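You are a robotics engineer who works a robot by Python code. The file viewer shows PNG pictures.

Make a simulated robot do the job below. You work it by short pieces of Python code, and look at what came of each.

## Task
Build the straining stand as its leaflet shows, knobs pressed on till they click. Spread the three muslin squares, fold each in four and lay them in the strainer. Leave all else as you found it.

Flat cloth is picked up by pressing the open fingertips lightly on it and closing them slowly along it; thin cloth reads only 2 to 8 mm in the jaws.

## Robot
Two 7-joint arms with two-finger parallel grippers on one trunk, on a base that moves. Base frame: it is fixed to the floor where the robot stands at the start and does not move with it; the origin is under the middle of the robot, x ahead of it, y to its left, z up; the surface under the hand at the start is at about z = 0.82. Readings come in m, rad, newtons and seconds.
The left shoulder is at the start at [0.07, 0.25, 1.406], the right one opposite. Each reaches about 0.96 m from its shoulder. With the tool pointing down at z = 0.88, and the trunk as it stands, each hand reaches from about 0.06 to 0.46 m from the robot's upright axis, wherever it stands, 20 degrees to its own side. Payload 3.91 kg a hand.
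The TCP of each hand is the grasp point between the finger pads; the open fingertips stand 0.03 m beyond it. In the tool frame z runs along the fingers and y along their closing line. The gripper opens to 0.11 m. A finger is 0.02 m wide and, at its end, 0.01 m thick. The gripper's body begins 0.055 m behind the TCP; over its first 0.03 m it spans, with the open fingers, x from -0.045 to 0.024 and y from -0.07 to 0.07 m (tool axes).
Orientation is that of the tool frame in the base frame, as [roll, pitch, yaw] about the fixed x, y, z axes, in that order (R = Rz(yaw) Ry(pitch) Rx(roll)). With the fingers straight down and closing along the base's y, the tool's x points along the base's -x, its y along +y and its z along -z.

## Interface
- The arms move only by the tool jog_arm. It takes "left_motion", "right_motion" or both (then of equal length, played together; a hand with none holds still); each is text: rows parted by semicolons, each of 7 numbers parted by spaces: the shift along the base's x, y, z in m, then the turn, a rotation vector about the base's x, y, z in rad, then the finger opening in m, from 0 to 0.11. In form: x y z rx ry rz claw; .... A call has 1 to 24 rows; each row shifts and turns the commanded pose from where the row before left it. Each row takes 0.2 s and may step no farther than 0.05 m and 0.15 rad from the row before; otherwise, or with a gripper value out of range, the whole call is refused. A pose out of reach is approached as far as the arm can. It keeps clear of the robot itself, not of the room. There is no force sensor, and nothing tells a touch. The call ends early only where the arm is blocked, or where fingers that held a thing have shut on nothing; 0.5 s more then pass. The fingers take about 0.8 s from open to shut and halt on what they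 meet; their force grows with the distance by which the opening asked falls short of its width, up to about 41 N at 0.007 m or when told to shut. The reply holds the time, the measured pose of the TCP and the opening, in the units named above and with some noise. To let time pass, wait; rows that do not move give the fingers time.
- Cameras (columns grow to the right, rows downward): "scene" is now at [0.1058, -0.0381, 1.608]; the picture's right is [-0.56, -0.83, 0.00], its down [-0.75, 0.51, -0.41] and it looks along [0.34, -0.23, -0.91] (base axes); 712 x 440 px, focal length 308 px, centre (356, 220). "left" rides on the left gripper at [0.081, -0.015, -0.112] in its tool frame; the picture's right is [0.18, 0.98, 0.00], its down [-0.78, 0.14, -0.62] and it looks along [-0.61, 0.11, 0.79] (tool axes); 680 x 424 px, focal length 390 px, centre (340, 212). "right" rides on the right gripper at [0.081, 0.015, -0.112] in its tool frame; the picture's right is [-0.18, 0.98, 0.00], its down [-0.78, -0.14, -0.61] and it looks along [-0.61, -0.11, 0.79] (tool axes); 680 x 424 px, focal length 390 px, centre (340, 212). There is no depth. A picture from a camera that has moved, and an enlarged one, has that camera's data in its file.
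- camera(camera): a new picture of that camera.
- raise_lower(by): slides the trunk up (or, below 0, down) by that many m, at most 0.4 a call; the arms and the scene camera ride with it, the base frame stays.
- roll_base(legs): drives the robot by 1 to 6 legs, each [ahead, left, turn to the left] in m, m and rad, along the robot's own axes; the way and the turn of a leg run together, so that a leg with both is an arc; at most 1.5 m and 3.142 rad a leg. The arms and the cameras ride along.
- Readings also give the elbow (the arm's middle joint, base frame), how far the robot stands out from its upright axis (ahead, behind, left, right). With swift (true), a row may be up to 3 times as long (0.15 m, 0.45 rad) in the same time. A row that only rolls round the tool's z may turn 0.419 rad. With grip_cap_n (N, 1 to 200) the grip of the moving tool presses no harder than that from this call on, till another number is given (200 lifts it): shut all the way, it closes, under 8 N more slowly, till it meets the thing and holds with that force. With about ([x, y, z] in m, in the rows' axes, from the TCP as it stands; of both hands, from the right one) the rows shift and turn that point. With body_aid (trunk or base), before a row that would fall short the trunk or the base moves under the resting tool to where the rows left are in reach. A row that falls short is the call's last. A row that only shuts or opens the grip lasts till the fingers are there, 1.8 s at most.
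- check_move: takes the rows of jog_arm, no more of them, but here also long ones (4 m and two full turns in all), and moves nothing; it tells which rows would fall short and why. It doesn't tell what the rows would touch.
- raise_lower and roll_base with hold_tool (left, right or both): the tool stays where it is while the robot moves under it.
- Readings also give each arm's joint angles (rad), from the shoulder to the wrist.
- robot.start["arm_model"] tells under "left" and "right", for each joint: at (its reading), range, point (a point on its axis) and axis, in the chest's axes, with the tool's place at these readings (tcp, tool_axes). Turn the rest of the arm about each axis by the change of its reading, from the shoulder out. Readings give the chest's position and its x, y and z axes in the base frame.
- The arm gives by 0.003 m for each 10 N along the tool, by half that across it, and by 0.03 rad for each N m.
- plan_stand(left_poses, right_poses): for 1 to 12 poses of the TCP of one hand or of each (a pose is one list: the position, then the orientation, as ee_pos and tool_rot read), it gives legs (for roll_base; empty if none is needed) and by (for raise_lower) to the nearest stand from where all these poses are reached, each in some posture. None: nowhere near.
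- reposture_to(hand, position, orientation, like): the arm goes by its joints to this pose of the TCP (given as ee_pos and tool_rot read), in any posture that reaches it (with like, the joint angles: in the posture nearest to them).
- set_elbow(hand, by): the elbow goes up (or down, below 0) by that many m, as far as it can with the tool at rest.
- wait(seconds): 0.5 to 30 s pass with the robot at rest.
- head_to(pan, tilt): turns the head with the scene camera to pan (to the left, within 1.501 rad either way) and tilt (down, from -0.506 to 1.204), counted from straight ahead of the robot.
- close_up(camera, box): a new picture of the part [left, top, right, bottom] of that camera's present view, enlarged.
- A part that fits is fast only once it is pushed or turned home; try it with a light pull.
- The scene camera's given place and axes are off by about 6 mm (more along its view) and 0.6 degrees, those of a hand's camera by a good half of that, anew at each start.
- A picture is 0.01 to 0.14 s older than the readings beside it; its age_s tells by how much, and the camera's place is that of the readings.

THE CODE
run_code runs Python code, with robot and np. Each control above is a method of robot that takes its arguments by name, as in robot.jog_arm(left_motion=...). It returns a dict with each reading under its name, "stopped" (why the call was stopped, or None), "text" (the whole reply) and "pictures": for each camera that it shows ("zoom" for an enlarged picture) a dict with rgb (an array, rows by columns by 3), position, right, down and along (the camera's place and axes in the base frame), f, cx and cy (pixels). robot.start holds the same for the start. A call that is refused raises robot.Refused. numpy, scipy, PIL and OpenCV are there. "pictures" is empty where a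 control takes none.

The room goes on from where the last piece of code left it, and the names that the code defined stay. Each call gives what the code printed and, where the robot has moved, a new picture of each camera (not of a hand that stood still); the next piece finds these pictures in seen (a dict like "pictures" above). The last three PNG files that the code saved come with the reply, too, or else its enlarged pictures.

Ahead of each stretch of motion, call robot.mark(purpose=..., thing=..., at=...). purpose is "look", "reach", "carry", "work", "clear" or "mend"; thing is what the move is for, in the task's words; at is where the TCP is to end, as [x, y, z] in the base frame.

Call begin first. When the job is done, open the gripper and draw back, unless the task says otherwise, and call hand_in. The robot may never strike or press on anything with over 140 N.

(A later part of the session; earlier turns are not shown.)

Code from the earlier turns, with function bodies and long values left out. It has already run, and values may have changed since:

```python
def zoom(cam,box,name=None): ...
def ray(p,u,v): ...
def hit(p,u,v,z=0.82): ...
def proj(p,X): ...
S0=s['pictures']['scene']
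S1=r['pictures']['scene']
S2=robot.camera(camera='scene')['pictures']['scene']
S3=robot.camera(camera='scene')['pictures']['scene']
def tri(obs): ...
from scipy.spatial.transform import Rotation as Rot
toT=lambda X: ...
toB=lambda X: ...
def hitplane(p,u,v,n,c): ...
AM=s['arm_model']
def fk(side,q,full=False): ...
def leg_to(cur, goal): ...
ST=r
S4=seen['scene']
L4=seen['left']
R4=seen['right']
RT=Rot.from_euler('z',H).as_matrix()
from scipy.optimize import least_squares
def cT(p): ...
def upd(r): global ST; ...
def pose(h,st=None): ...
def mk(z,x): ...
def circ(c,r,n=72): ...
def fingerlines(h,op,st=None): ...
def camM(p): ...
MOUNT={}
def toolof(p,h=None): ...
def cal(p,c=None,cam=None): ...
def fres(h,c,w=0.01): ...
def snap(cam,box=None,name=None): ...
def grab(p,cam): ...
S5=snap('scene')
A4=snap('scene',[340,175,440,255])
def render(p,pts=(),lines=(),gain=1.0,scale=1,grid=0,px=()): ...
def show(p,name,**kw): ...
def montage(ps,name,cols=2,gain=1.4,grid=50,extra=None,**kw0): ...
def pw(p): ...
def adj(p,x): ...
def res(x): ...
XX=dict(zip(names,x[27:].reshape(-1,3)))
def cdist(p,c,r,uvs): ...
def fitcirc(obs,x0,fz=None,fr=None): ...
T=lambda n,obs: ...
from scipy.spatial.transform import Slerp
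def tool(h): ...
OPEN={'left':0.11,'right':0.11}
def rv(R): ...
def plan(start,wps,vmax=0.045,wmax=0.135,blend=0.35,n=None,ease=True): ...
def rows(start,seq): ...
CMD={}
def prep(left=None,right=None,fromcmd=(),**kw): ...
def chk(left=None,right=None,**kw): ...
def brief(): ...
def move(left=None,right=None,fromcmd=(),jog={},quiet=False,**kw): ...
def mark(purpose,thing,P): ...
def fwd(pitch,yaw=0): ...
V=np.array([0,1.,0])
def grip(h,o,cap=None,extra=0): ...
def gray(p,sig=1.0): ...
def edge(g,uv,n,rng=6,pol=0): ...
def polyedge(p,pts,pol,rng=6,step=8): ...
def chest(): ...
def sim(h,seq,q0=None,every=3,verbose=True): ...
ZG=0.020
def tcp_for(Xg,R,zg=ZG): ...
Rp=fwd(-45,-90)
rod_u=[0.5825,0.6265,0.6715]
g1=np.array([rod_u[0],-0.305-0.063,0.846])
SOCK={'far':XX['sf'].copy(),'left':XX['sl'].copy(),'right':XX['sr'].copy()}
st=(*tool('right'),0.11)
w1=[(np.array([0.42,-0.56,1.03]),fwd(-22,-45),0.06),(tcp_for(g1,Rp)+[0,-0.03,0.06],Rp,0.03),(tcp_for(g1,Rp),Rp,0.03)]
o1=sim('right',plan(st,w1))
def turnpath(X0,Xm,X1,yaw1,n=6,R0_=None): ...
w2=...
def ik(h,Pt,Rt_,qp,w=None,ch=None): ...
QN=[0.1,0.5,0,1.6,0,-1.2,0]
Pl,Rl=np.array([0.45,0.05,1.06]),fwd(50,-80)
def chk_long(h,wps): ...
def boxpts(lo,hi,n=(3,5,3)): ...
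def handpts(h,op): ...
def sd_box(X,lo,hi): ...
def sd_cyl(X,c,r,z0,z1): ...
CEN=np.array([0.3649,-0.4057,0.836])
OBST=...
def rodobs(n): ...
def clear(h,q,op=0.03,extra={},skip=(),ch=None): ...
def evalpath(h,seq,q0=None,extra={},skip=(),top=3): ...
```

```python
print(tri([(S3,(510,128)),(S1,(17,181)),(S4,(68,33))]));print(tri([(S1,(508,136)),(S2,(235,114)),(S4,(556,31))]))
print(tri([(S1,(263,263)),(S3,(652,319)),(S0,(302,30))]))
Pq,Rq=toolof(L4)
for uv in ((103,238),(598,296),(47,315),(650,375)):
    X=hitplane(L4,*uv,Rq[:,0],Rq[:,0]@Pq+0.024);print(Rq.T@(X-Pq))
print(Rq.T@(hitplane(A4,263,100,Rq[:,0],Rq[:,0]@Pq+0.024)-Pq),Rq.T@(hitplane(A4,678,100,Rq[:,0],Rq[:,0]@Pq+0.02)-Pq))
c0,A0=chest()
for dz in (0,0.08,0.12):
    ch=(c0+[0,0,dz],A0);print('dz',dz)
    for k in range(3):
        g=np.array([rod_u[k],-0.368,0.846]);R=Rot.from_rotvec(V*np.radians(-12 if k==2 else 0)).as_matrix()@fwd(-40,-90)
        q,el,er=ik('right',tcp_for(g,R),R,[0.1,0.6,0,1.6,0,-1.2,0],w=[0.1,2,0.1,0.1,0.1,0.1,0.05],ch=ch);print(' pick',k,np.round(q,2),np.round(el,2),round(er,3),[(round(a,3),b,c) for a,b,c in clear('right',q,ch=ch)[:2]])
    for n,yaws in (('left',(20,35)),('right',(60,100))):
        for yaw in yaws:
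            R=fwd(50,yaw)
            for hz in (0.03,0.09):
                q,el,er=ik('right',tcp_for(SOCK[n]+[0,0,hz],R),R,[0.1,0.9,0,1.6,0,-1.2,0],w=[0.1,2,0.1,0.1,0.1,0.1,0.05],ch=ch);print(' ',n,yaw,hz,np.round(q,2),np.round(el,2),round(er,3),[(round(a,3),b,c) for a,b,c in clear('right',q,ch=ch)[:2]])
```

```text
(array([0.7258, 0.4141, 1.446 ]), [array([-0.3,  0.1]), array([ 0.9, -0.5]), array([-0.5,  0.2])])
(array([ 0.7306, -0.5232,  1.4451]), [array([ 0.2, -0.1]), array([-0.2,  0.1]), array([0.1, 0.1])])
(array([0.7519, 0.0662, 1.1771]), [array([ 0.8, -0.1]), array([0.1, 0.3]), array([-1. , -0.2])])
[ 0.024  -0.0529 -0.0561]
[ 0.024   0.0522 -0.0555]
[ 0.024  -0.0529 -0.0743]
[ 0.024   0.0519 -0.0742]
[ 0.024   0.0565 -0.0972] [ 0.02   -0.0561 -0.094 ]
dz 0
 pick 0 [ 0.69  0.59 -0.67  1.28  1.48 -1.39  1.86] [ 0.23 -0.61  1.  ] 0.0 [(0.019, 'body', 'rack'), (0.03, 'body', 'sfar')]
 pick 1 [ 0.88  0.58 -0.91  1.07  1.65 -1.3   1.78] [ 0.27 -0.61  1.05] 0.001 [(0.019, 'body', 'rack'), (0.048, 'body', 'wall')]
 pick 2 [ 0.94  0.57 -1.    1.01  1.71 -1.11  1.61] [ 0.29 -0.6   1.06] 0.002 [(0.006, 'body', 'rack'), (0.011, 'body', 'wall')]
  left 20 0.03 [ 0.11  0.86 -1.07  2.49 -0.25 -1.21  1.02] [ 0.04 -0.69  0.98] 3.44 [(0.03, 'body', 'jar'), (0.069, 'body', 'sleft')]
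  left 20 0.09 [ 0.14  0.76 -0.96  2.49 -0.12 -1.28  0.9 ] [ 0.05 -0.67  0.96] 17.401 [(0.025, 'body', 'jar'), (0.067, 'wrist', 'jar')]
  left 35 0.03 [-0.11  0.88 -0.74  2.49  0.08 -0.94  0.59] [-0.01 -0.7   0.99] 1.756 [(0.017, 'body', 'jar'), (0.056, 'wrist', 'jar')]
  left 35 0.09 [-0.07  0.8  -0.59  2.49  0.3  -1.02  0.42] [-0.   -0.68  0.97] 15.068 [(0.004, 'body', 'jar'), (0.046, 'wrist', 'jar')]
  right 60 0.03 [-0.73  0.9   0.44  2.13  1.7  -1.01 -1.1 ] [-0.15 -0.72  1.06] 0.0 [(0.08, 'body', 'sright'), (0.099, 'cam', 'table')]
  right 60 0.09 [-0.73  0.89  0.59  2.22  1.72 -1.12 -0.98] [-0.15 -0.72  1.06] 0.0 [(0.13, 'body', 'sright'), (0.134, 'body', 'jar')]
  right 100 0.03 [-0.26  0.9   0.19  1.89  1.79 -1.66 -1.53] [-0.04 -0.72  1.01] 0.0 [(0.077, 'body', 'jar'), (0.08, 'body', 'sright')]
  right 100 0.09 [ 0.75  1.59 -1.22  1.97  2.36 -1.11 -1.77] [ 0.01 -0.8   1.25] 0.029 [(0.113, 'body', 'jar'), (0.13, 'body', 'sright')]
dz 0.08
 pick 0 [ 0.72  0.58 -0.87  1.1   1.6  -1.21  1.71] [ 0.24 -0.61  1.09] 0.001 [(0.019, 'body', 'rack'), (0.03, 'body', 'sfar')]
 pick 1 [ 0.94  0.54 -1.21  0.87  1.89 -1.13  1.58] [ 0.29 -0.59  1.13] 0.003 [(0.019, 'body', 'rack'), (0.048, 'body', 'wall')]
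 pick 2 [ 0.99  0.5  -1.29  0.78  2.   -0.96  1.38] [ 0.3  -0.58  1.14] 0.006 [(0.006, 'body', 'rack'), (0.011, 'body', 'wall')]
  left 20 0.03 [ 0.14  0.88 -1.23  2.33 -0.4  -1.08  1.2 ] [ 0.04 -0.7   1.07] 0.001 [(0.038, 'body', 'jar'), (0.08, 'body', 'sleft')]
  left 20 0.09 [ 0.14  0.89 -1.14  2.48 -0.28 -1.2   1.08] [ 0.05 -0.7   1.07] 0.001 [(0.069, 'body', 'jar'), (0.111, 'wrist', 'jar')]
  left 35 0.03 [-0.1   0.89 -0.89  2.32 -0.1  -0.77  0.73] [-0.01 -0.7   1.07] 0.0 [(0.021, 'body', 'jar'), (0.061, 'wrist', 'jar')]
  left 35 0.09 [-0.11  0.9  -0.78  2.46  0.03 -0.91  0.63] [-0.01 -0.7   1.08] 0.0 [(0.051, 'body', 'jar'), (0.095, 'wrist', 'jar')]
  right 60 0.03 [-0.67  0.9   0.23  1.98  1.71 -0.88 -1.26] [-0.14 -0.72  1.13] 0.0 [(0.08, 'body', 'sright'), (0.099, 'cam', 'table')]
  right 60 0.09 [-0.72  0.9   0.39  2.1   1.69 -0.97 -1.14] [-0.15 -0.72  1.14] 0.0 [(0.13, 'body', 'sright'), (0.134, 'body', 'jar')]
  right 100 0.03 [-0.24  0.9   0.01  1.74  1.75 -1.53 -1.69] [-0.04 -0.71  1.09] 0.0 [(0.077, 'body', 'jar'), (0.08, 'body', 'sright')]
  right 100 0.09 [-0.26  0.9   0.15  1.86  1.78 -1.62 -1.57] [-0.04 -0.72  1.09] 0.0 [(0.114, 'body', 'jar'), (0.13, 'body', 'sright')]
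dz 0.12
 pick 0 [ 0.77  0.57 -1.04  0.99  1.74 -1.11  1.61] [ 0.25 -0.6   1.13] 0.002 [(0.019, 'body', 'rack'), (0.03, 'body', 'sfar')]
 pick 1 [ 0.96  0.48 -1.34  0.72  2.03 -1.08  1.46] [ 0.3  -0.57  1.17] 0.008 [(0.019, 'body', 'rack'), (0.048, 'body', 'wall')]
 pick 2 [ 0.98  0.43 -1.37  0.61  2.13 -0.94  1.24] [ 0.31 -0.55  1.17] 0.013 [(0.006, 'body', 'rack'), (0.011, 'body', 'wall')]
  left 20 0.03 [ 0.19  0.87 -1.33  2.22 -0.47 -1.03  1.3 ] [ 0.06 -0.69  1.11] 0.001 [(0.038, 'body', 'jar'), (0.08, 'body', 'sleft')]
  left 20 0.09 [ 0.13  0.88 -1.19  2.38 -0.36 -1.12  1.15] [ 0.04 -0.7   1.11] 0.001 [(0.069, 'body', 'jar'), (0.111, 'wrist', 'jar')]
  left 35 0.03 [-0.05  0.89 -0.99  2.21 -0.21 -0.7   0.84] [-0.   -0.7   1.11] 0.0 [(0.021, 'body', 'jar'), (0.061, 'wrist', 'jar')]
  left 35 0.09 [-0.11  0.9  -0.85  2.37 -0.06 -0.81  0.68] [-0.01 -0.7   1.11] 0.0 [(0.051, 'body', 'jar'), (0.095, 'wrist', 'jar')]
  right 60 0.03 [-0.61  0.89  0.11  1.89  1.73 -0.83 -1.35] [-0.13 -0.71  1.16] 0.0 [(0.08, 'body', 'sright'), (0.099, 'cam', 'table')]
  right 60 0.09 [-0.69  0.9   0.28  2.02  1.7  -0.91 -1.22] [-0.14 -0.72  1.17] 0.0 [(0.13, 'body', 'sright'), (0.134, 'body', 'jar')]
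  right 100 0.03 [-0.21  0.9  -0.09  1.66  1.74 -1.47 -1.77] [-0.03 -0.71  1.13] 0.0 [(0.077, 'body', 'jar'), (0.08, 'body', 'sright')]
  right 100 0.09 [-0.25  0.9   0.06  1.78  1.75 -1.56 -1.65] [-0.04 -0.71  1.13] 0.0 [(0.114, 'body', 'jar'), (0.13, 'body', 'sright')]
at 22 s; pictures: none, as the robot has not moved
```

```python
OBST['wall']=lambda X:0.738-X[:,0]
def handpts(h,op):
    t,M=MOUNT[h]
    cam=t+boxpts([-0.021,-0.021,-0.04],[0.021,0.021,0.002],(3,3,3))@M.T
    body=boxpts([-0.045,-0.057,-0.11],[0.024,0.057,-0.055],(5,9,3))
    car=np.r_[boxpts([-0.012,op/2,-0.075],[0.022,op/2+0.016,-0.05],(2,2,2)),boxpts([-0.012,-op/2-0.016,-0.075],[0.022,-op/2,-0.05],(2,2,2))]
    return {'body':np.r_[body,car],'cam':cam}
ch=(c0+[0,0,0.10],A0)
def jpath(h,q1,ch=None,op=0.04,q0=None,extra={}):
    c,A=ch or chest();q0=np.array(ST[h+'_joint angles'] if q0 is None else q0)
    for t in np.linspace(0,1,9):
        q=q0+(q1-q0)*t;P,R,pts,_=fk(h,q,True);print('  ',np.round(c+A@P,2),'elb',np.round(c+A@pts[3],2),[(round(a,3),b,c_) for a,b,c_ in clear(h,q,op,extra,ch=ch)[:2]])
Pl,Rl=np.array([0.47,0.06,1.07]),fwd(50,-75)
ql,el,er=ik('left',Pl,Rl,[0.1,0.6,0,1.6,0,-1.2,0],w=[0.1,2,0.1,0.1,0.1,0.1,0.05],ch=ch);print(ql,el,er);jpath('left',ql,ch)
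Rp=fwd(-42,-90);g1=np.array([rod_u[0],-0.369,0.846])
Ppre=tcp_for(g1,Rp)+[-0.0,-0.03,0.075]
qr,el,er=ik('right',Ppre,Rp,[0.1,0.62,0,1.6,0,-1.2,0],w=[0.1,2,0.1,0.1,0.1,0.1,0.05],ch=ch);print(qr,el,er);jpath('right',qr,ch)
```

```text
[ 0.2949  0.5979 -0.2045  1.9227  1.3672 -1.4274 -0.7987] [0.1148 0.321  1.0441] 0.0001627542161101594
   [ 0.34 -0.28  1.12] elb [0.4  0.05 1.33] [(0.149, 'upper', 'shelf'), (0.153, 'upper', 'leaflet')]
   [ 0.24 -0.32  1.12] elb [0.39 0.08 1.27] [(0.146, 'upper', 'ledge'), (0.16, 'fore', 'ledge')]
   [ 0.2  -0.36  1.22] elb [0.37 0.11 1.22] [(0.155, 'upper', 'ledge'), (0.169, 'fore', 'ledge')]
   [ 0.26 -0.35  1.34] elb [0.35 0.15 1.17] [(0.119, 'cam', 'shelf'), (0.185, 'fore', 'shelf')]
   [ 0.4  -0.29  1.4 ] elb [0.31 0.18 1.12] [(0.105, 'cam', 'leaflet'), (0.11, 'cam', 'shelf')]
   [ 0.54 -0.19  1.35] elb [0.27 0.22 1.09] [(0.042, 'cam', 'leaflet'), (0.063, 'body', 'leaflet')]
   [ 0.6  -0.08  1.24] elb [0.22 0.25 1.06] [(0.009, 'cam', 'ledge'), (0.021, 'body', 'ledge')]
   [ 0.57 -0.    1.12] elb [0.17 0.29 1.05] [(0.008, 'body', 'ledge'), (0.036, 'body', 'leaflet')]
   [0.47 0.06 1.07] elb [0.11 0.32 1.04] [(0.072, 'body', 'ledge'), (0.108, 'body', 'leaflet')]
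[ 0.673   0.6077 -0.6594  1.1877  1.5467 -1.3726  1.7393] [ 0.2216 -0.6191  1.104 ] 0.0005288900638462113
   [ 0.25 -0.63  1.07] elb [-0.09 -0.78  1.25] [(0.215, 'body', 'jar'), (0.262, 'wrist', 'jar')]
   [ 0.27 -0.64  1.04] elb [-0.09 -0.76  1.21] [(0.205, 'body', 'jar'), (0.239, 'body', 'sright')]
   [ 0.3  -0.63  1.01] elb [-0.07 -0.75  1.17] [(0.181, 'body', 'jar'), (0.21, 'body', 'sright')]
   [ 0.34 -0.62  0.97] elb [-0.04 -0.73  1.13] [(0.152, 'body', 'jar'), (0.18, 'body', 'sright')]
   [ 0.38 -0.59  0.95] elb [ 0.   -0.71  1.11] [(0.127, 'body', 'jar'), (0.145, 'body', 'sright')]
   [ 0.43 -0.55  0.93] elb [ 0.05 -0.69  1.09] [(0.102, 'body', 'jar'), (0.118, 'body', 'plate')]
   [ 0.48 -0.5   0.92] elb [ 0.11 -0.67  1.08] [(0.072, 'body', 'jar'), (0.09, 'body', 'plate')]
   [ 0.53 -0.46  0.92] elb [ 0.16 -0.64  1.08] [(0.069, 'body', 'jar'), (0.079, 'body', 'rack')]
   [ 0.58 -0.41  0.94] elb [ 0.22 -0.62  1.1 ] [(0.052, 'cam', 'ledge'), (0.082, 'cam', 'leaflet')]
at 22 s; pictures: none, as the robot has not moved
```

```python
for Pl,Rl,q2 in ((np.array([0.34,0.08,1.07]),fwd(50,-85),0.6),(np.array([0.36,0.06,1.07]),fwd(50,-85),0.75),(np.array([0.30,0.06,1.07]),fwd(50,-80),0.7)):
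    ql,el,er=ik('left',Pl,Rl,[0.1,q2,0,1.6,0,-1.2,0],w=[0.1,2,0.1,0.1,0.1,0.1,0.05],ch=ch);print(ql,el,er);jpath('left',ql,ch)
```

```text
[-0.0239  0.5995  0.0459  2.1937  1.4702 -1.5991 -0.9183] [0.0114 0.3256 1.0268] 0.00019277840286413013
   [ 0.34 -0.28  1.12] elb [0.4  0.05 1.33] [(0.149, 'upper', 'shelf'), (0.153, 'upper', 'leaflet')]
   [ 0.22 -0.33  1.13] elb [0.39 0.08 1.26] [(0.145, 'upper', 'ledge'), (0.159, 'fore', 'ledge')]
   [ 0.17 -0.35  1.25] elb [0.36 0.11 1.19] [(0.166, 'upper', 'ledge'), (0.18, 'fore', 'ledge')]
   [ 0.24 -0.32  1.38] elb [0.32 0.15 1.13] [(0.123, 'cam', 'shelf'), (0.192, 'body', 'shelf')]
   [ 0.39 -0.24  1.42] elb [0.27 0.19 1.08] [(0.119, 'cam', 'shelf'), (0.131, 'cam', 'leaflet')]
   [ 0.51 -0.14  1.34] elb [0.21 0.22 1.04] [(0.082, 'cam', 'ledge'), (0.09, 'cam', 'leaflet')]
   [ 0.53 -0.04  1.21] elb [0.15 0.26 1.02] [(0.076, 'body', 'ledge'), (0.083, 'cam', 'ledge')]
   [0.46 0.02 1.11] elb [0.08 0.29 1.01] [(0.104, 'body', 'ledge'), (0.134, 'body', 'leaflet')]
   [0.34 0.08 1.07] elb [0.01 0.33 1.03] [(0.125, 'upper', 'handle'), (0.139, 'fore', 'handle')]
[ 0.0743  0.7485 -0.154   2.1595  1.5139 -1.4019 -0.8679] [0.0409 0.3691 1.064 ] 0.00018118319394966396
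   [ 0.34 -0.28  1.12] elb [0.4  0.05 1.33] [(0.149, 'upper', 'shelf'), (0.153, 'upper', 'leaflet')]
   [ 0.23 -0.31  1.12] elb [0.39 0.09 1.26] [(0.145, 'upper', 'ledge'), (0.159, 'fore', 'ledge')]
   [ 0.18 -0.34  1.22] elb [0.37 0.13 1.2 ] [(0.166, 'upper', 'ledge'), (0.18, 'fore', 'ledge')]
   [ 0.24 -0.32  1.34] elb [0.33 0.17 1.14] [(0.14, 'cam', 'shelf'), (0.205, 'fore', 'ledge')]
   [ 0.37 -0.26  1.38] elb [0.28 0.21 1.09] [(0.13, 'cam', 'leaflet'), (0.139, 'cam', 'shelf')]
   [ 0.49 -0.16  1.32] elb [0.22 0.26 1.06] [(0.072, 'cam', 'ledge'), (0.087, 'cam', 'leaflet')]
   [ 0.53 -0.07  1.2 ] elb [0.16 0.3  1.05] [(0.072, 'cam', 'ledge'), (0.076, 'body', 'ledge')]
   [0.47 0.   1.11] elb [0.1  0.33 1.05] [(0.093, 'body', 'ledge'), (0.104, 'upper', 'handle')]
   [0.36 0.06 1.07] elb [0.04 0.37 1.06] [(0.075, 'upper', 'handle'), (0.089, 'fore', 'handle')]
[-0.1673  0.6995  0.0154  2.3431  1.4261 -1.398  -0.8021] [-0.0319  0.3568  1.052 ] 0.00021899815174274628
   [ 0.34 -0.28  1.12] elb [0.4  0.05 1.33] [(0.149, 'upper', 'shelf'), (0.153, 'upper', 'leaflet')]
   [ 0.22 -0.32  1.12] elb [0.38 0.08 1.25] [(0.145, 'upper', 'ledge'), (0.159, 'fore', 'ledge')]
   [ 0.16 -0.33  1.23] elb [0.36 0.12 1.18] [(0.175, 'upper', 'ledge'), (0.189, 'fore', 'ledge')]
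   [ 0.22 -0.31  1.35] elb [0.31 0.16 1.11] [(0.149, 'cam', 'shelf'), (0.218, 'fore', 'shelf')]
   [ 0.35 -0.23  1.39] elb [0.25 0.21 1.06] [(0.145, 'cam', 'shelf'), (0.156, 'cam', 'leaflet')]
   [ 0.46 -0.13  1.33] elb [0.18 0.25 1.03] [(0.104, 'cam', 'ledge'), (0.126, 'cam', 'leaflet')]
   [ 0.48 -0.05  1.21] elb [0.1  0.28 1.02] [(0.121, 'body', 'ledge'), (0.124, 'cam', 'ledge')]
   [0.42 0.01 1.11] elb [0.03 0.32 1.03] [(0.122, 'upper', 'handle'), (0.136, 'fore', 'handle')]
   [0.3  0.06 1.07] elb [-0.03  0.36  1.05] [(0.12, 'upper', 'handle'), (0.13, 'fore', 'handle')]
at 22 s; pictures: none, as the robot has not moved
```

```python
def repost(h,P,R,q):
    r=upd(robot.reposture_to(hand=h,position=[float(a) for a in toB(P)],orientation=[float(a) for a in Rot.from_matrix(RT@R).as_euler('xyz')],like=[float(a) for a in q]));CMD[h]=(np.array(P),R);print(r['time_s']);return r
Pl,Rl=np.array([0.34,0.08,1.07]),fwd(50,-85)
ql,el,er=ik('left',Pl,Rl,[0.1,0.6,0,1.6,0,-1.2,0],w=[0.1,2,0.1,0.1,0.1,0.1,0.05],ch=ch)
mark('clear','jar',Pl)
upd(robot.raise_lower(by=0.10))
try:
    repost('left',Pl,Rl,ql)
except robot.Refused as e: print('refused',e)
brief()
```

```text
29.4
left [0.3386 0.0816 1.0692] z [ 0.0691 -0.7659 -0.6392] x [-0.054   0.6369 -0.769 ] open 0.0403 q [-0.016, 0.906, -0.141, 2.204, 1.613, -1.271, -0.909] elb [0.0158 0.4122 1.106 ]
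right [ 0.2534 -0.6318  1.0718] z [-0.0005 -0.0013 -1.    ] x [-1.     -0.0038  0.0005] open 0.1099 q [-0.812, 1.183, 0.688, 2.299, 1.267, -1.627, 0.449] elb [-0.0893 -0.7756  1.2481]
at 29 s; pictures: scene, right, left
```

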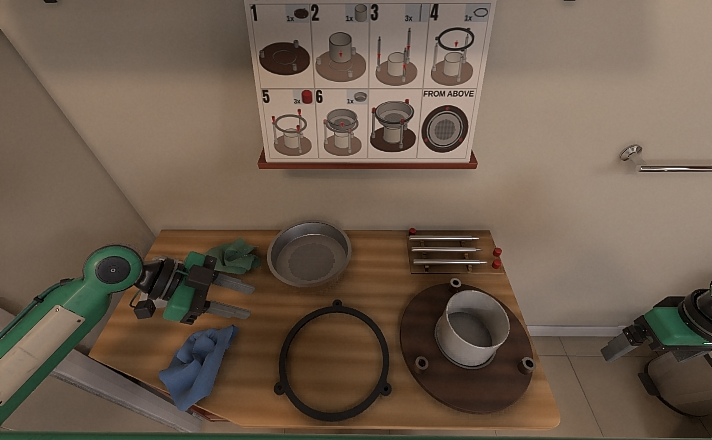

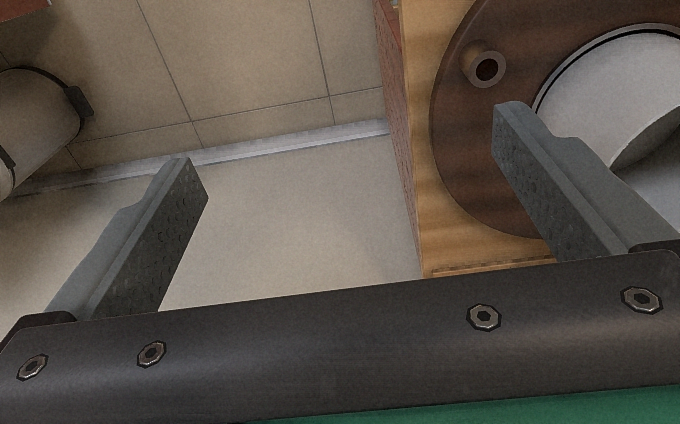

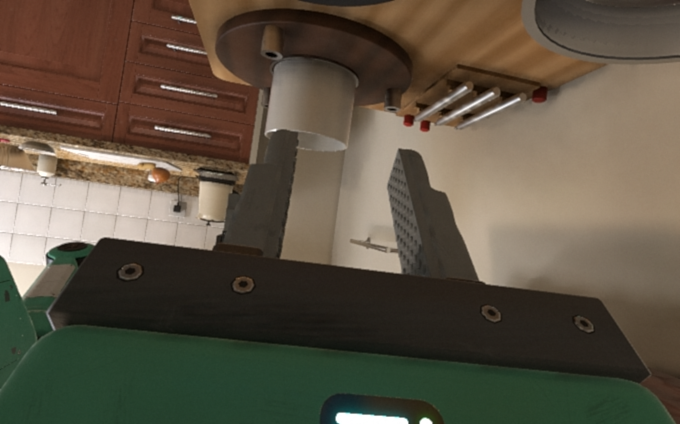

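```python
mark('reach','first rod',tcp_for(g1,Rp))
repost('right',Ppre,Rp,qr);brief()
def rodlines(X0,d,L=0.191,r=0.0078,cam=None):
    n=np.cross(d,np.array(X0)-cam['position']);n/=np.linalg.norm(n)
    return [[X0+n*r,X0+n*r+d*L,X0-n*r+d*L,X0-n*r,X0+n*r]]
K=snap('right')
ln=sum([rodlines(np.array([u,-0.305,0.846]),-V,cam=K) for u in rod_u],[])+[circ(SOCK['far'],0.0139)]
show(K,'a.png',lines=ln,gain=1.3,scale=2,grid=50)
```

```text
33.9
left [0.3387 0.0818 1.0694] z [ 0.0684 -0.7659 -0.6393] x [-0.0551  0.6369 -0.7689] open 0.0403 q [-0.017, 0.908, -0.14, 2.21, 1.611, -1.269, -0.906] elb [0.0153 0.4129 1.1071]
right [ 0.5823 -0.4121  0.936 ] z [ 0.0009  0.6699 -0.7424] x [-0.      0.7424  0.6699] open 0.1099 q [0.653, 0.607, -0.628, 1.213, 1.532, -1.384, 1.747] elb [ 0.2173 -0.6191  1.099 ]
at 34 s; pictures: scene, right, a.png
```

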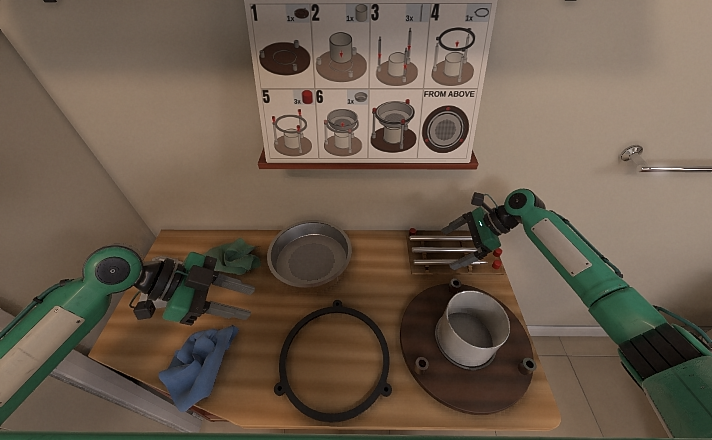

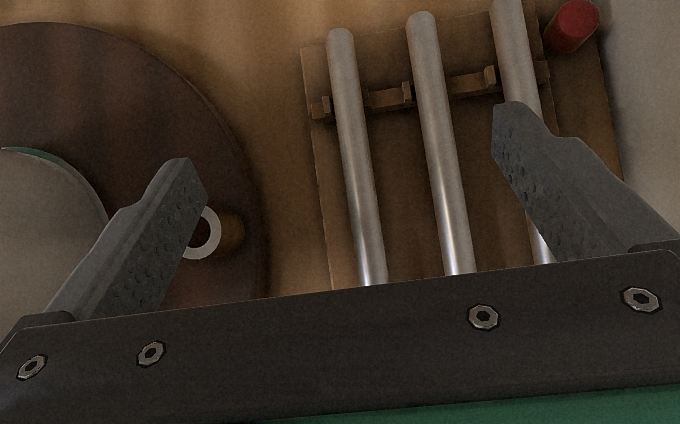

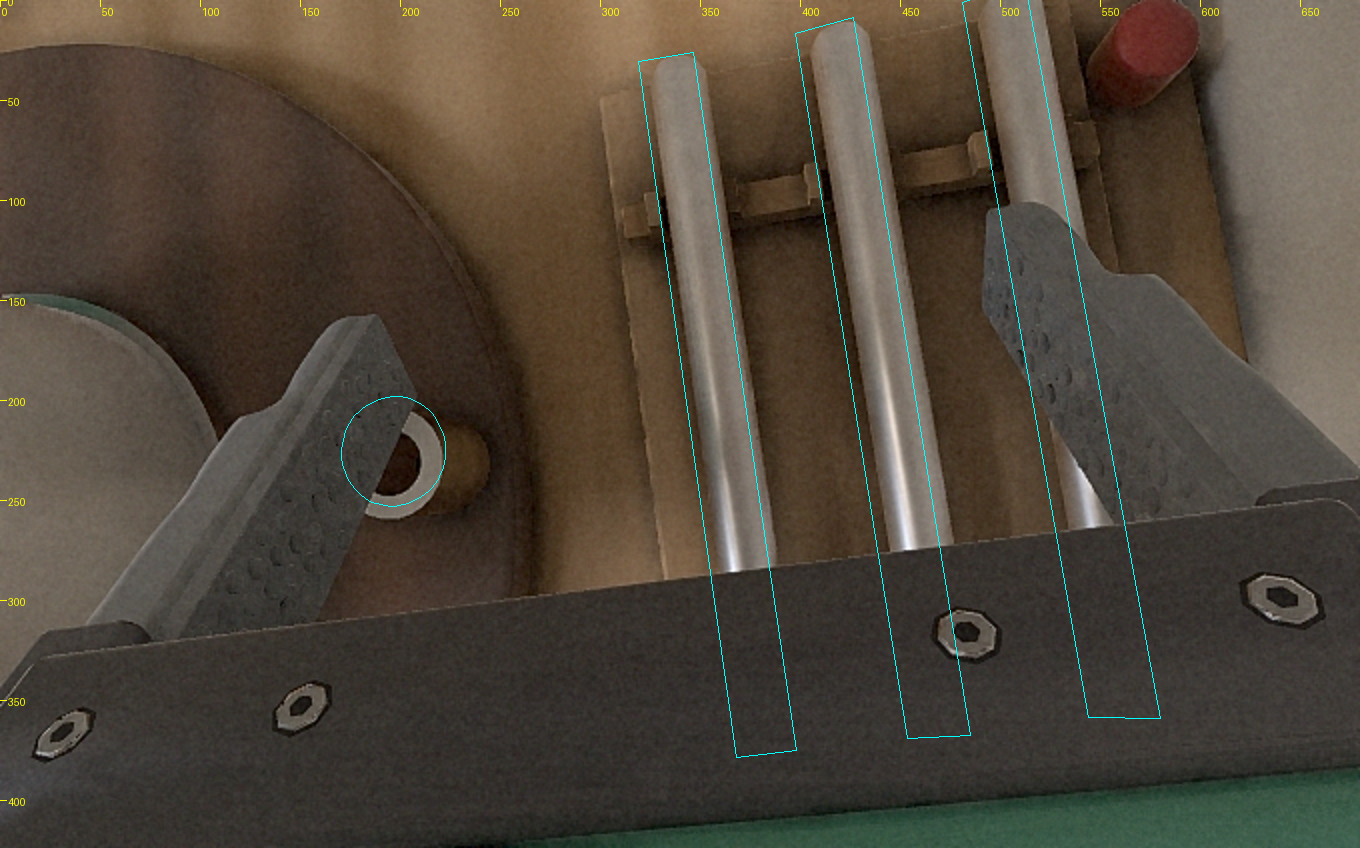

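```python
def fitrod_h(p,u0,z,vs,rng=7):
    g=gray(p);out=[]
    for v in vs:
        X=np.array([u0,v,z]);n=np.cross(V,X-p['position']);n/=np.linalg.norm(n)
        if n[0]<0:n=-n
        c=proj(p,X);e=[]
        for sg in (1,-1):
            a=proj(p,X+sg*n*0.0076);d=(a-c)/np.linalg.norm(a-c);e.append(edge(g,a,d,rng,-1)[0])
        r0,r1=ray(p,*e[0]),ray(p,*e[1]);m=r0+r1;Xh=p['position']+m*(z-p['position'][2])/m[2]
        out.append([*Xh[:2],np.arccos(r0@r1)*np.linalg.norm(Xh-p['position']),*e[0],*e[1]])
    return np.array(out)
px=[]
for u0,vs in ((0.586,np.r_[-0.315,-0.325,np.linspace(-0.355,-0.44,8)]),(0.6305,np.r_[-0.315,-0.325,np.linspace(-0.355,-0.44,8)]),(0.676,[-0.315,-0.32,-0.325,-0.33])):
    o=fitrod_h(K,u0,0.846,vs,5);print(np.polyfit(o[:,1]+0.369,o[:,0],1),o[:,2].mean(),o[:,0]);px+=list(o[:,3:5])+list(o[:,5:7])
print('ends',hit(K,340,27.5,0.846),hit(K,421,10.5,0.846),'support',hit(K,410,105,0.845),'knob',[hit(K,579,18,z) for z in (0.846,0.85,0.854)])
def fitsock(p,c,ang=None,rin=0.0083,rout=0.0139,rng=0.002,it=3,useout=True):
    g=gray(p,0.8);c=np.array(c,float)
    for k in range(it):
        E=[];sc=p['f']/np.linalg.norm(c-p['position'])
        for r_,pol in ((rin,1),(rout,-1))[:2 if useout else 1]:
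            for a in np.radians(np.arange(0,360,10) if ang is None else ang):
                d=np.array([np.cos(a),np.sin(a),0]);uv=proj(p,c+r_*d);n=proj(p,c+(r_+1e-3)*d)-uv;L=np.linalg.norm(n)
                e,s_=edge(g,uv,n/L,max(2,L*rng*1000*(1 if k==0 else 0.6)),pol)
                if s_>1.0: E.append((hit(p,*e,c[2])[:2],r_,e))
        o=least_squares(lambda x:np.array([np.linalg.norm(a-x)-r_ for a,r_,_ in E])/0.0003,c[:2],loss='cauchy',x_scale=0.001);c[:2]=o.x
    return c,np.median(np.abs(o.fun))*0.3,[e for _,_,e in E]
def look(cam,X,half,gain=None):
    p=snap(cam);uv=proj(p,X);w=half*p['f']/((np.array(X)-p['position'])@p['along']);Hh,Ww=p['rgb'].shape[:2]
    hw=max(w*Ww/Hh,Ww/12.);hh=hw*Hh/Ww
    cx=np.clip(uv[0],hw,Ww-hw);cy=np.clip(uv[1],hh,Hh-hh)
    return snap(cam,[max(0,round(cx-hw)),max(0,round(cy-hh)),min(Ww,round(cx+hw)),min(Hh,round(cy+hh))])
ps=[];ex=[];SS={}
for n in SOCK:
    p=look('scene',SOCK[n],0.03);c,e,pp=fitsock(p,SOCK[n]);print(n,c,e);SS[n]=c;ps.append(p);ex.append(dict(px=pp))
p=look('left',SOCK['far'],0.03);c,e,pp=fitsock(p,SOCK['far'],rng=0.005);print('left cam far',c,e);ps.append(p);ex.append(dict(px=pp))
montage(ps,'a.png',extra=ex);show(K,'b.png',px=px,scale=2,gain=1.3)
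```

```text
[-0.0123  0.5852] 0.014600603570249403 [0.5849 0.5847 0.5849 0.5849 0.5847 0.585  0.5868 0.5848 0.5864 0.5862]
[-0.0155  0.63  ] 0.014764120323367453 [0.6297 0.6296 0.6297 0.6297 0.6297 0.6297 0.6297 0.6314 0.6315 0.6315]
[0.0009 0.6746] 0.015881528706997276 [0.6747 0.6747 0.6747 0.6747]
ends [ 0.5864 -0.3052  0.846 ] [ 0.6314 -0.3048  0.846 ] support [ 0.6178 -0.3554  0.845 ] knob [array([ 0.7097, -0.3257,  0.846 ]), array([ 0.7075, -0.3276,  0.85  ]), array([ 0.7053, -0.3295,  0.854 ])]
far [ 0.5007 -0.4054  0.8676] 0.053036659353286615
left [ 0.296  -0.2882  0.8677] 0.0305610354420869
right [ 0.2969 -0.5244  0.8677] 0.05059968312259682
left cam far [ 0.4986 -0.4055  0.8676] 0.16352259078551357
at 34 s; pictures: a.png, b.png
```

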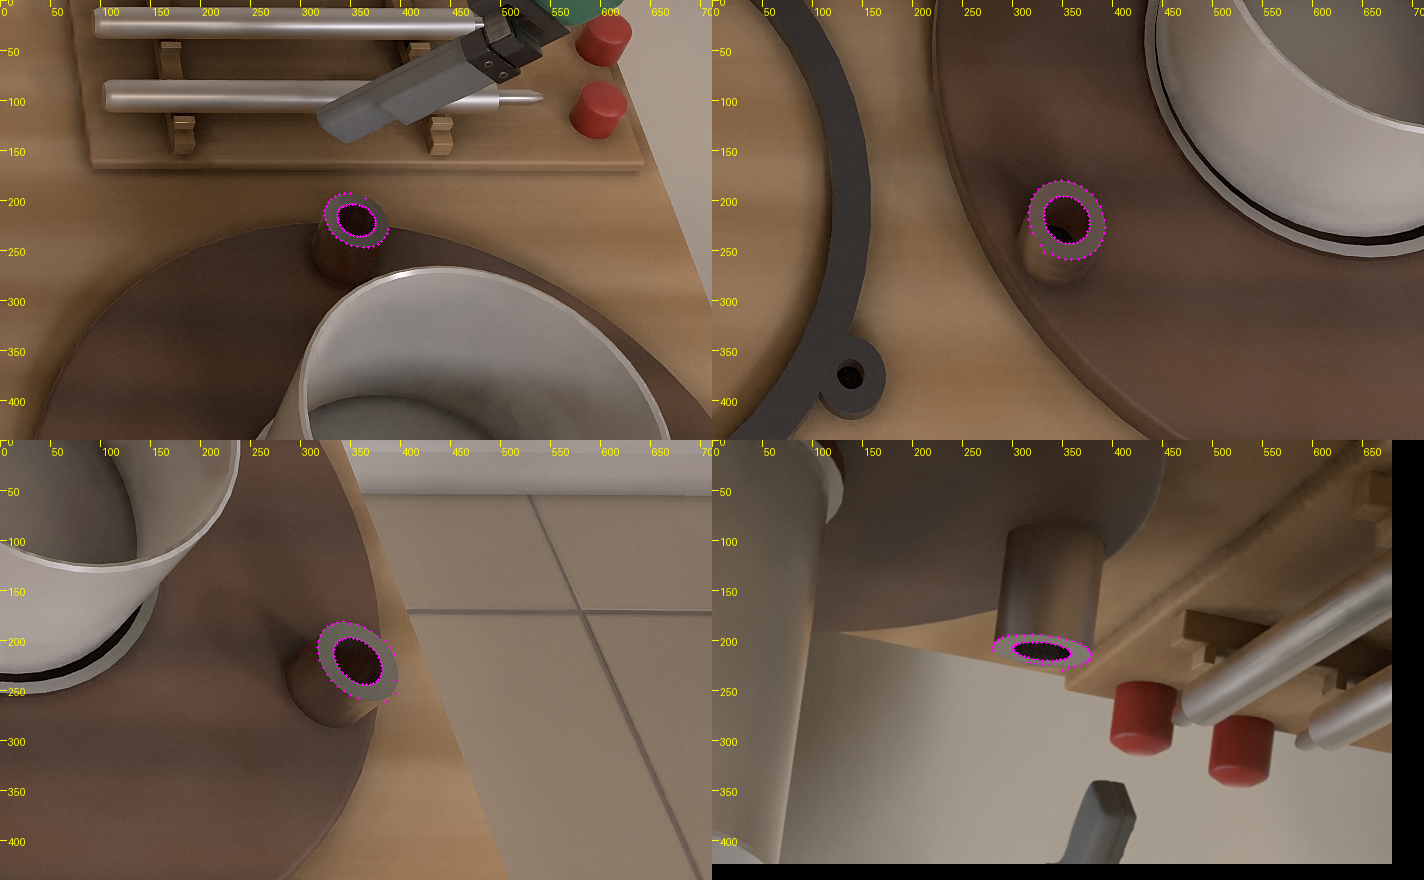

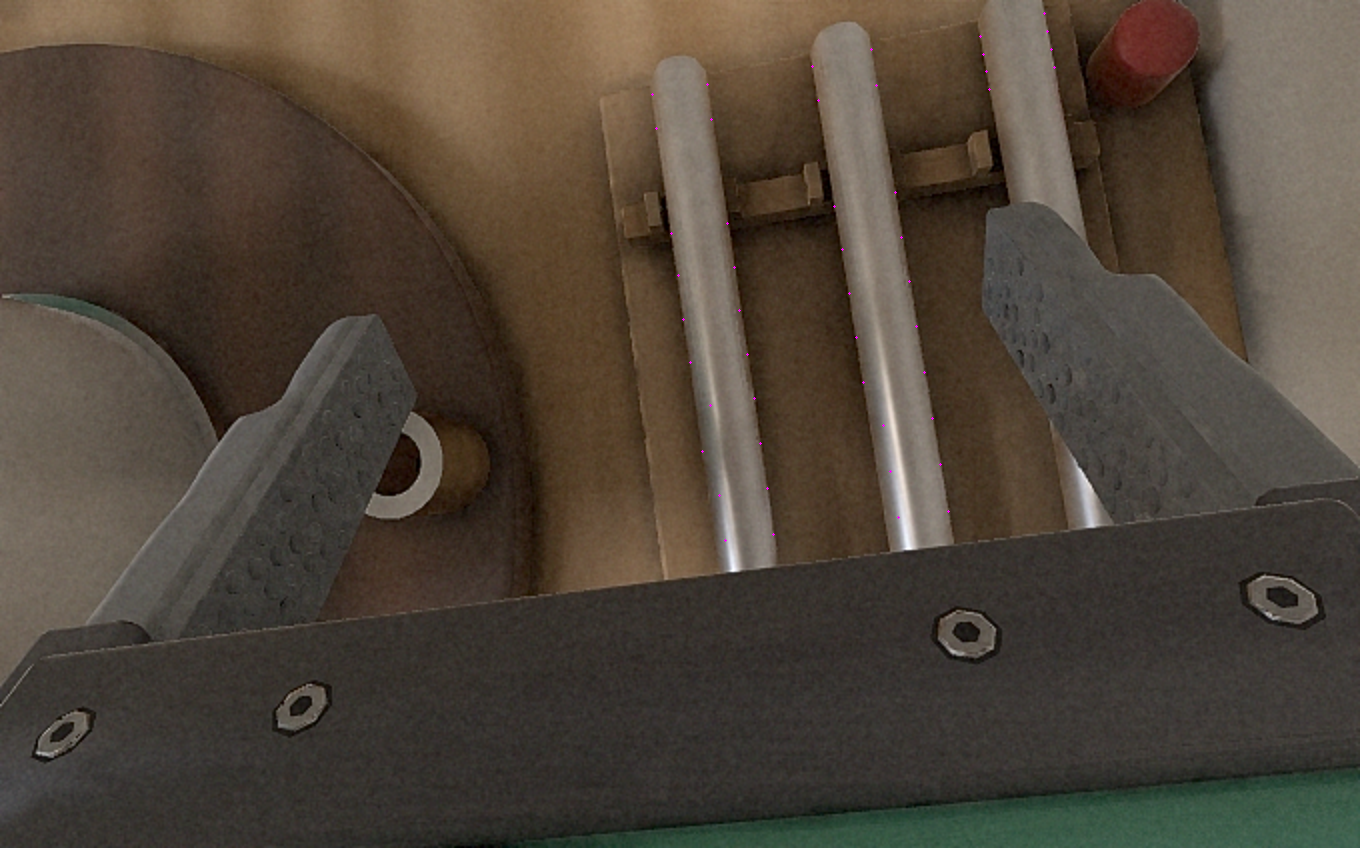

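```python
rod_u=[0.5848,0.6297,0.6747];LG=0.067
g1=np.array([rod_u[0],-0.305-LG,0.846]);G=tcp_for(g1,Rp)
move(right=[(G+[0,-0.015,0.045],Rp,0.03,0.8),(G+[0,-0.005,0.02],Rp,0.03,0.6),(G,Rp,0.03,0.4)])
K=snap('right')
ln=sum([rodlines(np.array([u,-0.305,0.846]),-V,cam=K) for u in rod_u],[])
p=look('scene',g1+[0,-0.04,0.02],0.06);p2=look('left',g1+[0,-0.04,0.02],0.06)
montage([K,p,p2],'a.png',extra=[dict(lines=ln),{},{}])
```

```text
7 rows, t 35.7
left [0.3388 0.082  1.0694] z [ 0.0683 -0.7659 -0.6393] x [-0.055   0.637  -0.7689] open 0.0403 q [-0.017, 0.908, -0.14, 2.21, 1.611, -1.269, -0.906] elb [0.0153 0.4129 1.1071]
right [ 0.5857 -0.3856  0.8608] z [-0.003   0.6668 -0.7452] x [0.0026 0.7452 0.6668] open 0.03 q [0.635, 0.497, -0.656, 1.035, 1.484, -1.304, 1.63] elb [ 0.2261 -0.5798  1.0779]
at 36 s; pictures: scene, right, a.png
```

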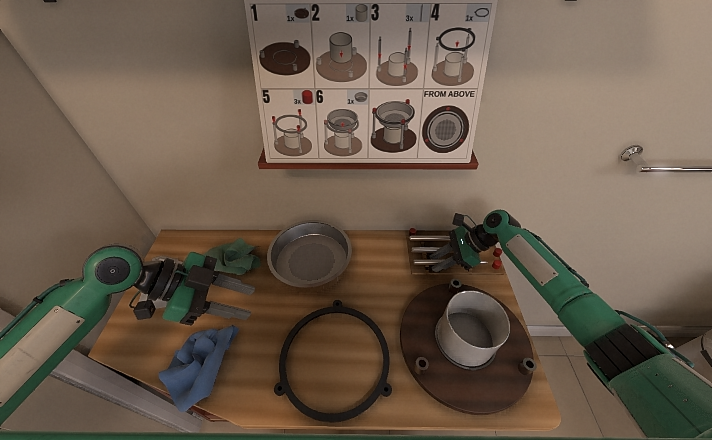

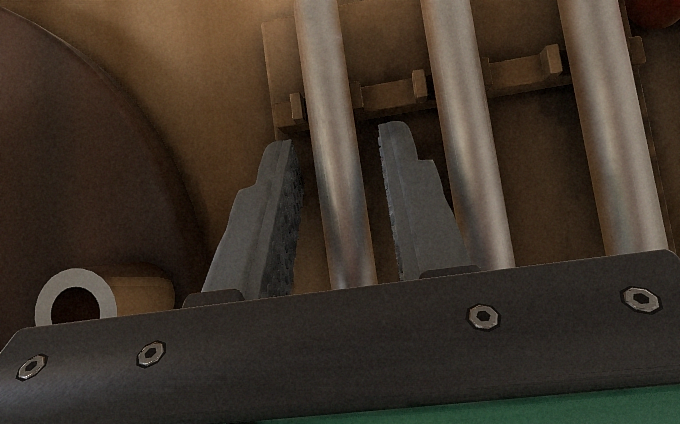

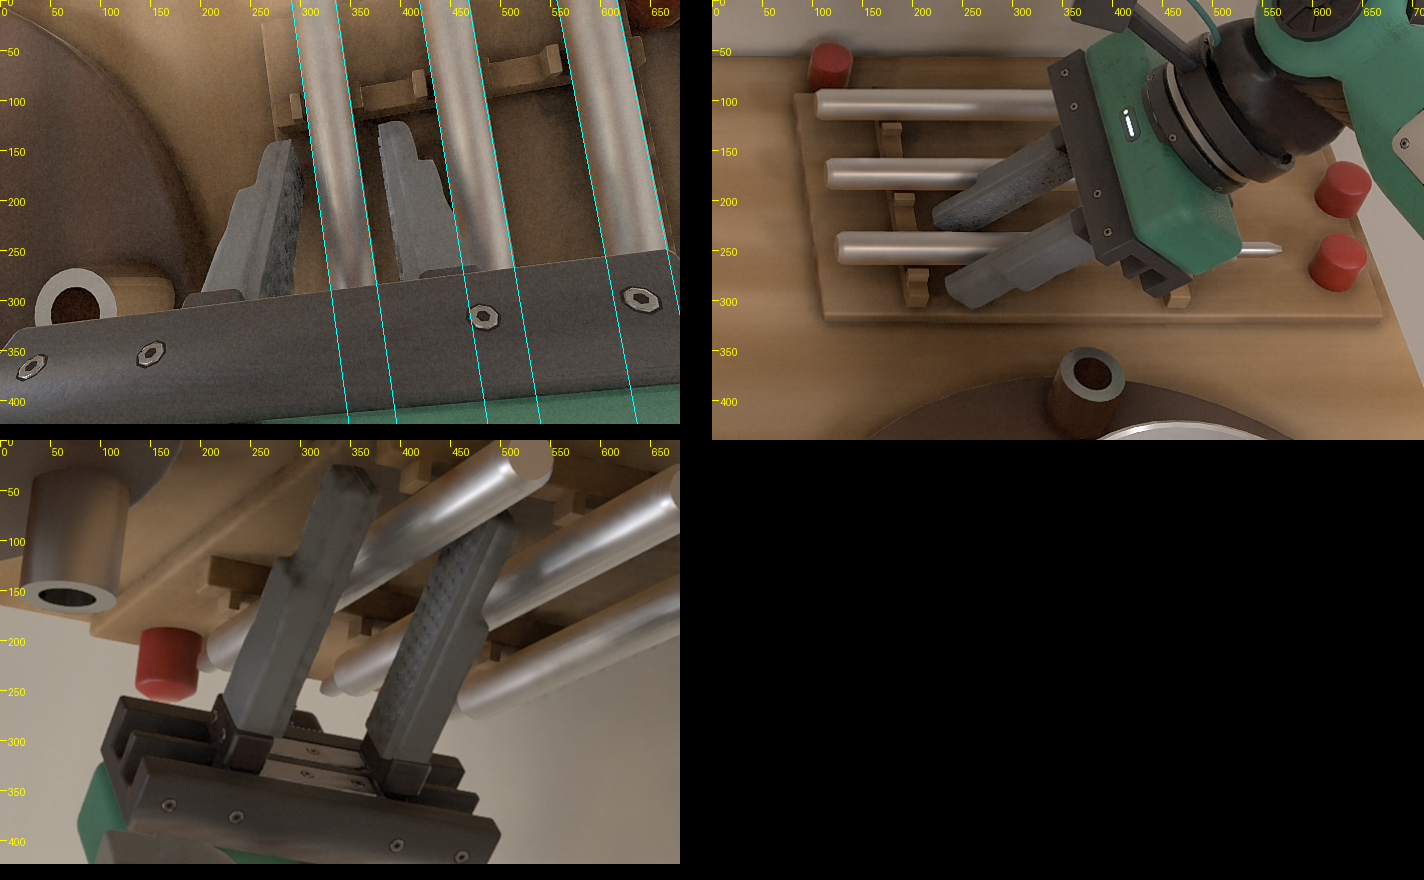

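```python
grip('right',0.0)
Pg,Rg=tool('right');print(Pg,Rg[:,2])
ROD={'end':Rg.T@(np.array([Pg[0],-0.305,0.846])-Pg),'dir':Rg.T@(-V)};ROD['end'][1]=0;ROD['dir'][1]=0;ROD['dir']/=np.linalg.norm(ROD['dir']);print(ROD)
HELD={'right':None,'left':None}
_handpts=handpts
def handpts(h,op):
    d=_handpts(h,op)
    d['fing']=np.r_[boxpts([-0.01,op/2,-0.05],[0.01,op/2+0.012,0.03],(2,2,4)),boxpts([-0.01,-op/2-0.012,-0.05],[0.01,-op/2,0.03],(2,2,4))]
    if HELD[h] is not None: d['held']=HELD[h]
    return d
HELD['right']=ROD['end']+np.linspace(0,0.213,12)[:,None]*ROD['dir']
def rod_pitch(): return np.degrees(np.arctan2(-ROD['dir'][0],-ROD['dir'][2]))
print(rod_pitch())
def rodpose(E,yaw): R=fwd(rod_pitch(),yaw);return np.array(E)-R@ROD['end'],R
def turnpath(P0,Pm,P1,yaw1,n=8,pe=1.0,ye=1.0):
    out=[];p1=rod_pitch()
    for t in np.linspace(0,1,n+1)[1:]:
        R=fwd(p1-90+90*t**pe,-90+(yaw1+90)*t**ye);out.append(((1-t)**2*P0+2*t*(1-t)*Pm+t*t*P1,R,0))
    return out
yaw=85
P1,R1=rodpose(SS['far']+[0,-0.035,0.03],yaw)
for Pm in ([0.50,-0.56,1.02],[0.52,-0.58,0.98]):
    L0_=Pg+[-0.005,-0.015,0.05]
    w=[(Pg+[0,0,0.02],Rg,0,0.6),(L0_,Rg,0)]+turnpath(L0_,np.array(Pm),P1,yaw)
    evalpath('right',plan((Pg,Rg,0.015),w,wmax=0.145)[3:],top=6)
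```

```text
right opening 0.0149 t 36.2
[ 0.5857 -0.3852  0.8607] [-0.004   0.6658 -0.7461]
{'end': array([0.0501, 0.    , 0.0644]), 'dir': array([-0.7461,  0.    , -0.6658])}
48.25325734329816
   rows 24 err 0.000 jmargin [1.76 1.   1.59 0.69 0.93 0.33 1.43] qend [ 0.61  0.99 -0.86  1.53  1.93 -1.1  -1.36] elb [ 0.15 -0.72  1.17] [(('held', 'sfar'), 0.036), (('fing', 'rack'), 0.041), (('held', 'rack'), 0.047), (('cam', 'ledge'), 0.05), (('fing', 'sfar'), 0.05), (('fore', 'ledge'), 0.054)]
   rows 24 err 0.000 jmargin [1.76 1.   1.58 0.75 0.93 0.35 1.45] qend [ 0.61  0.99 -0.86  1.53  1.94 -1.1  -1.36] elb [ 0.15 -0.72  1.17] [(('held', 'sfar'), 0.029), (('fing', 'rack'), 0.035), (('held', 'rack'), 0.042), (('fing', 'sfar'), 0.05), (('held', 'plate'), 0.055), (('fing', 'jar'), 0.062)]
at 36 s; pictures: scene, right
```

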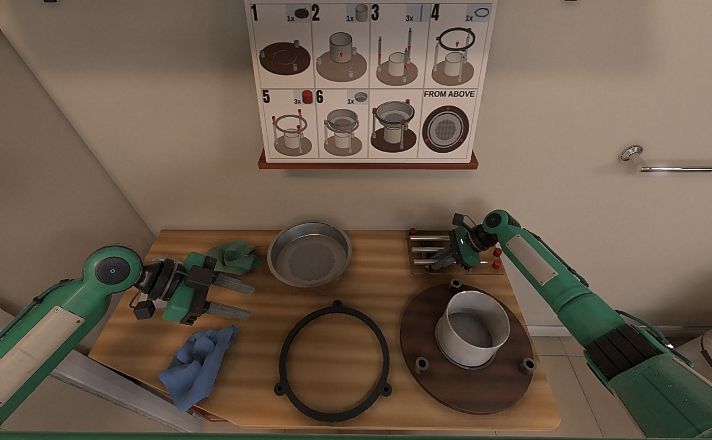

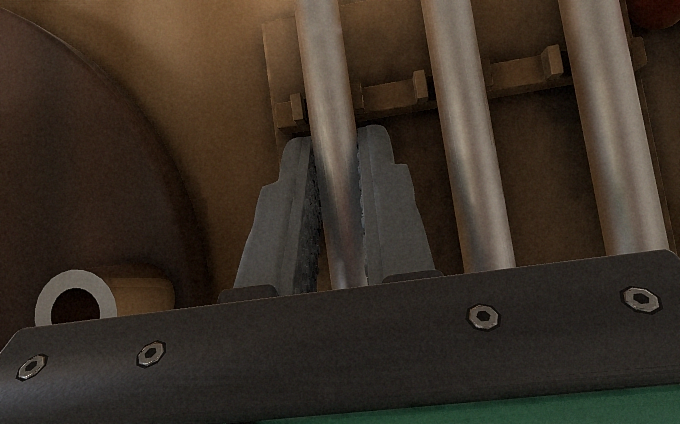

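```python
def bez(pts,t):
    pts=[np.array(p,float) for p in pts]
    while len(pts)>1: pts=[(1-t)*a+t*b for a,b in zip(pts[:-1],pts[1:])]
    return pts[0]
def slerp_path(Ps,Ra,Rb,op,n=20,t0=0.0,t1=1.0,op1=None):
    sl=Slerp([0,1],Rot.from_matrix([Ra,Rb]));out=[]
    for t in np.linspace(0,1,n+1)[1:]:
        out.append((bez(Ps,t),sl(np.clip((t-t0)/(t1-t0),0,1)).as_matrix(),op if op1 is None else op+(op1-op)*t))
    return out
yaw=75
P1,R1=rodpose(SS['far']+[0,0,0.008],yaw)
L0_=Pg+[0,0,0.022]
w=[(L0_,Rg,0,0.5)]+slerp_path([L0_,L0_+[0,-0.02,0.14],[0.50,-0.56,1.04],P1+[0,0,0.10],P1],Rg,R1,0,t0=0.0,t1=0.95)
sq=plan((Pg,Rg,0.0),w,wmax=0.147);print(len(sq),np.degrees(np.linalg.norm(rv(R1@Rg.T))))
q=evalpath('right',sq[2:],top=6)
Pf,_=rodpose(SS['far']-[0,0,0.032],yaw);evalpath('right',plan((P1,R1,0.015),[(Pf,R1,0.015)]),q,top=8)
chk(right=w,wmax=0.147)
```

```text
23 169.5949606609216
   rows 21 err 0.000 jmargin [1.48 0.97 1.92 0.81 1.27 0.64 1.47] qend [ 0.33  0.8  -0.49  1.63  1.59 -1.11 -1.11] elb [ 0.11 -0.68  1.09] [(('held', 'sfar'), 0.008), (('body', 'jar'), 0.032), (('fing', 'rack'), 0.033), (('held', 'plate'), 0.036), (('held', 'rack'), 0.047), (('cam', 'ledge'), 0.048)]
   rows 1 err 0.000 jmargin [1.46 1.16 2.06 0.96 1.28 0.92 1.81] qend [ 0.31  0.76 -0.5   1.55  1.58 -1.09 -1.19] elb [ 0.11 -0.67  1.08] [(('held', 'sfar'), -0.014), (('held', 'plate'), -0.004), (('body', 'jar'), 0.012), (('held', 'table'), 0.016), (('fing', 'sfar'), 0.02)]
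23 rows: every row is in reach
at 36 s; pictures: scene
```

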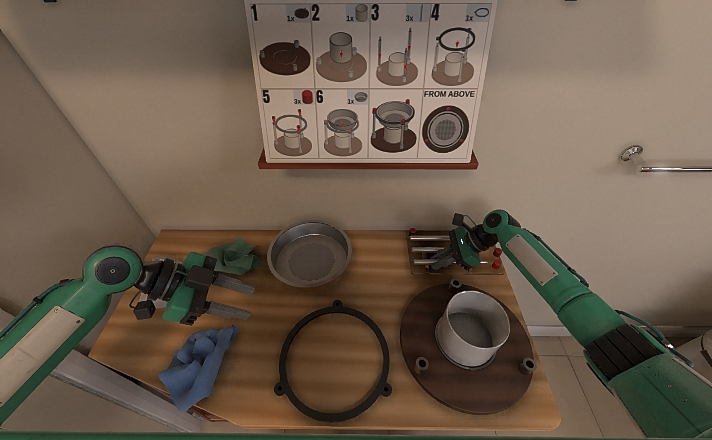

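```python
yaw=80
P1,R1=rodpose(SS['far']+[0,0,0.008],yaw)
w=[(L0_,Rg,0,0.5)]+slerp_path([L0_,L0_+[0,-0.02,0.14],[0.50,-0.56,1.04],P1+[0,0,0.10],P1],Rg,R1,0,t0=0.0,t1=0.95)
evalpath('right',plan((Pg,Rg,0.0),w,wmax=0.147)[2:],top=4)
mark('carry','first rod',P1-[0,0,0.04])
move(right=w,wmax=0.147)
def rodviews(n,cams=('scene','left','right')):
    P,R=tool('right');E=P+R@ROD['end'];d=R@ROD['dir'];print('model end',E,'dir',d)
    ps=[look(c,SS[n]+[0,0,0.02],0.035) if c!='right' else snap('right',[220,0,440,137]) for c in cams]+[look('left',SS[n]+[0,0,0.1],0.13)]
    return ps,[dict(lines=rodlines(E,d,cam=p)+[circ(SS[n],0.0083)]) for p in ps]
ps,ex=rodviews('far');montage(ps,'a.png',extra=ex)
```

```text
rows 21 err 0.000 jmargin [1.51 0.97 1.92 0.85 1.23 0.63 1.48] qend [ 0.36  0.77 -0.48  1.58  1.61 -1.2  -1.19] elb [ 0.12 -0.67  1.09] [(('held', 'sfar'), 0.008), (('fing', 'rack'), 0.033), (('held', 'plate'), 0.036), (('body', 'jar'), 0.037)]
23 rows, t 41.3
left [0.3389 0.0816 1.0694] z [ 0.0684 -0.7657 -0.6396] x [-0.0551  0.6372 -0.7687] open 0.0403 q [-0.017, 0.906, -0.141, 2.206, 1.611, -1.269, -0.908] elb [0.0157 0.4121 1.1069]
right [ 0.4981 -0.42    0.9561] z [ 0.1298  0.7336 -0.6671] x [-0.1155 -0.657  -0.745 ] open 0.0149 q [0.349, 0.775, -0.471, 1.602, 1.595, -1.204, -1.182] elb [ 0.1181 -0.674   1.0879]
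model end [ 0.5007 -0.4057  0.8759] dir [-0.0003  0.0017  1.    ]
at 41 s; pictures: scene, right, a.png
```

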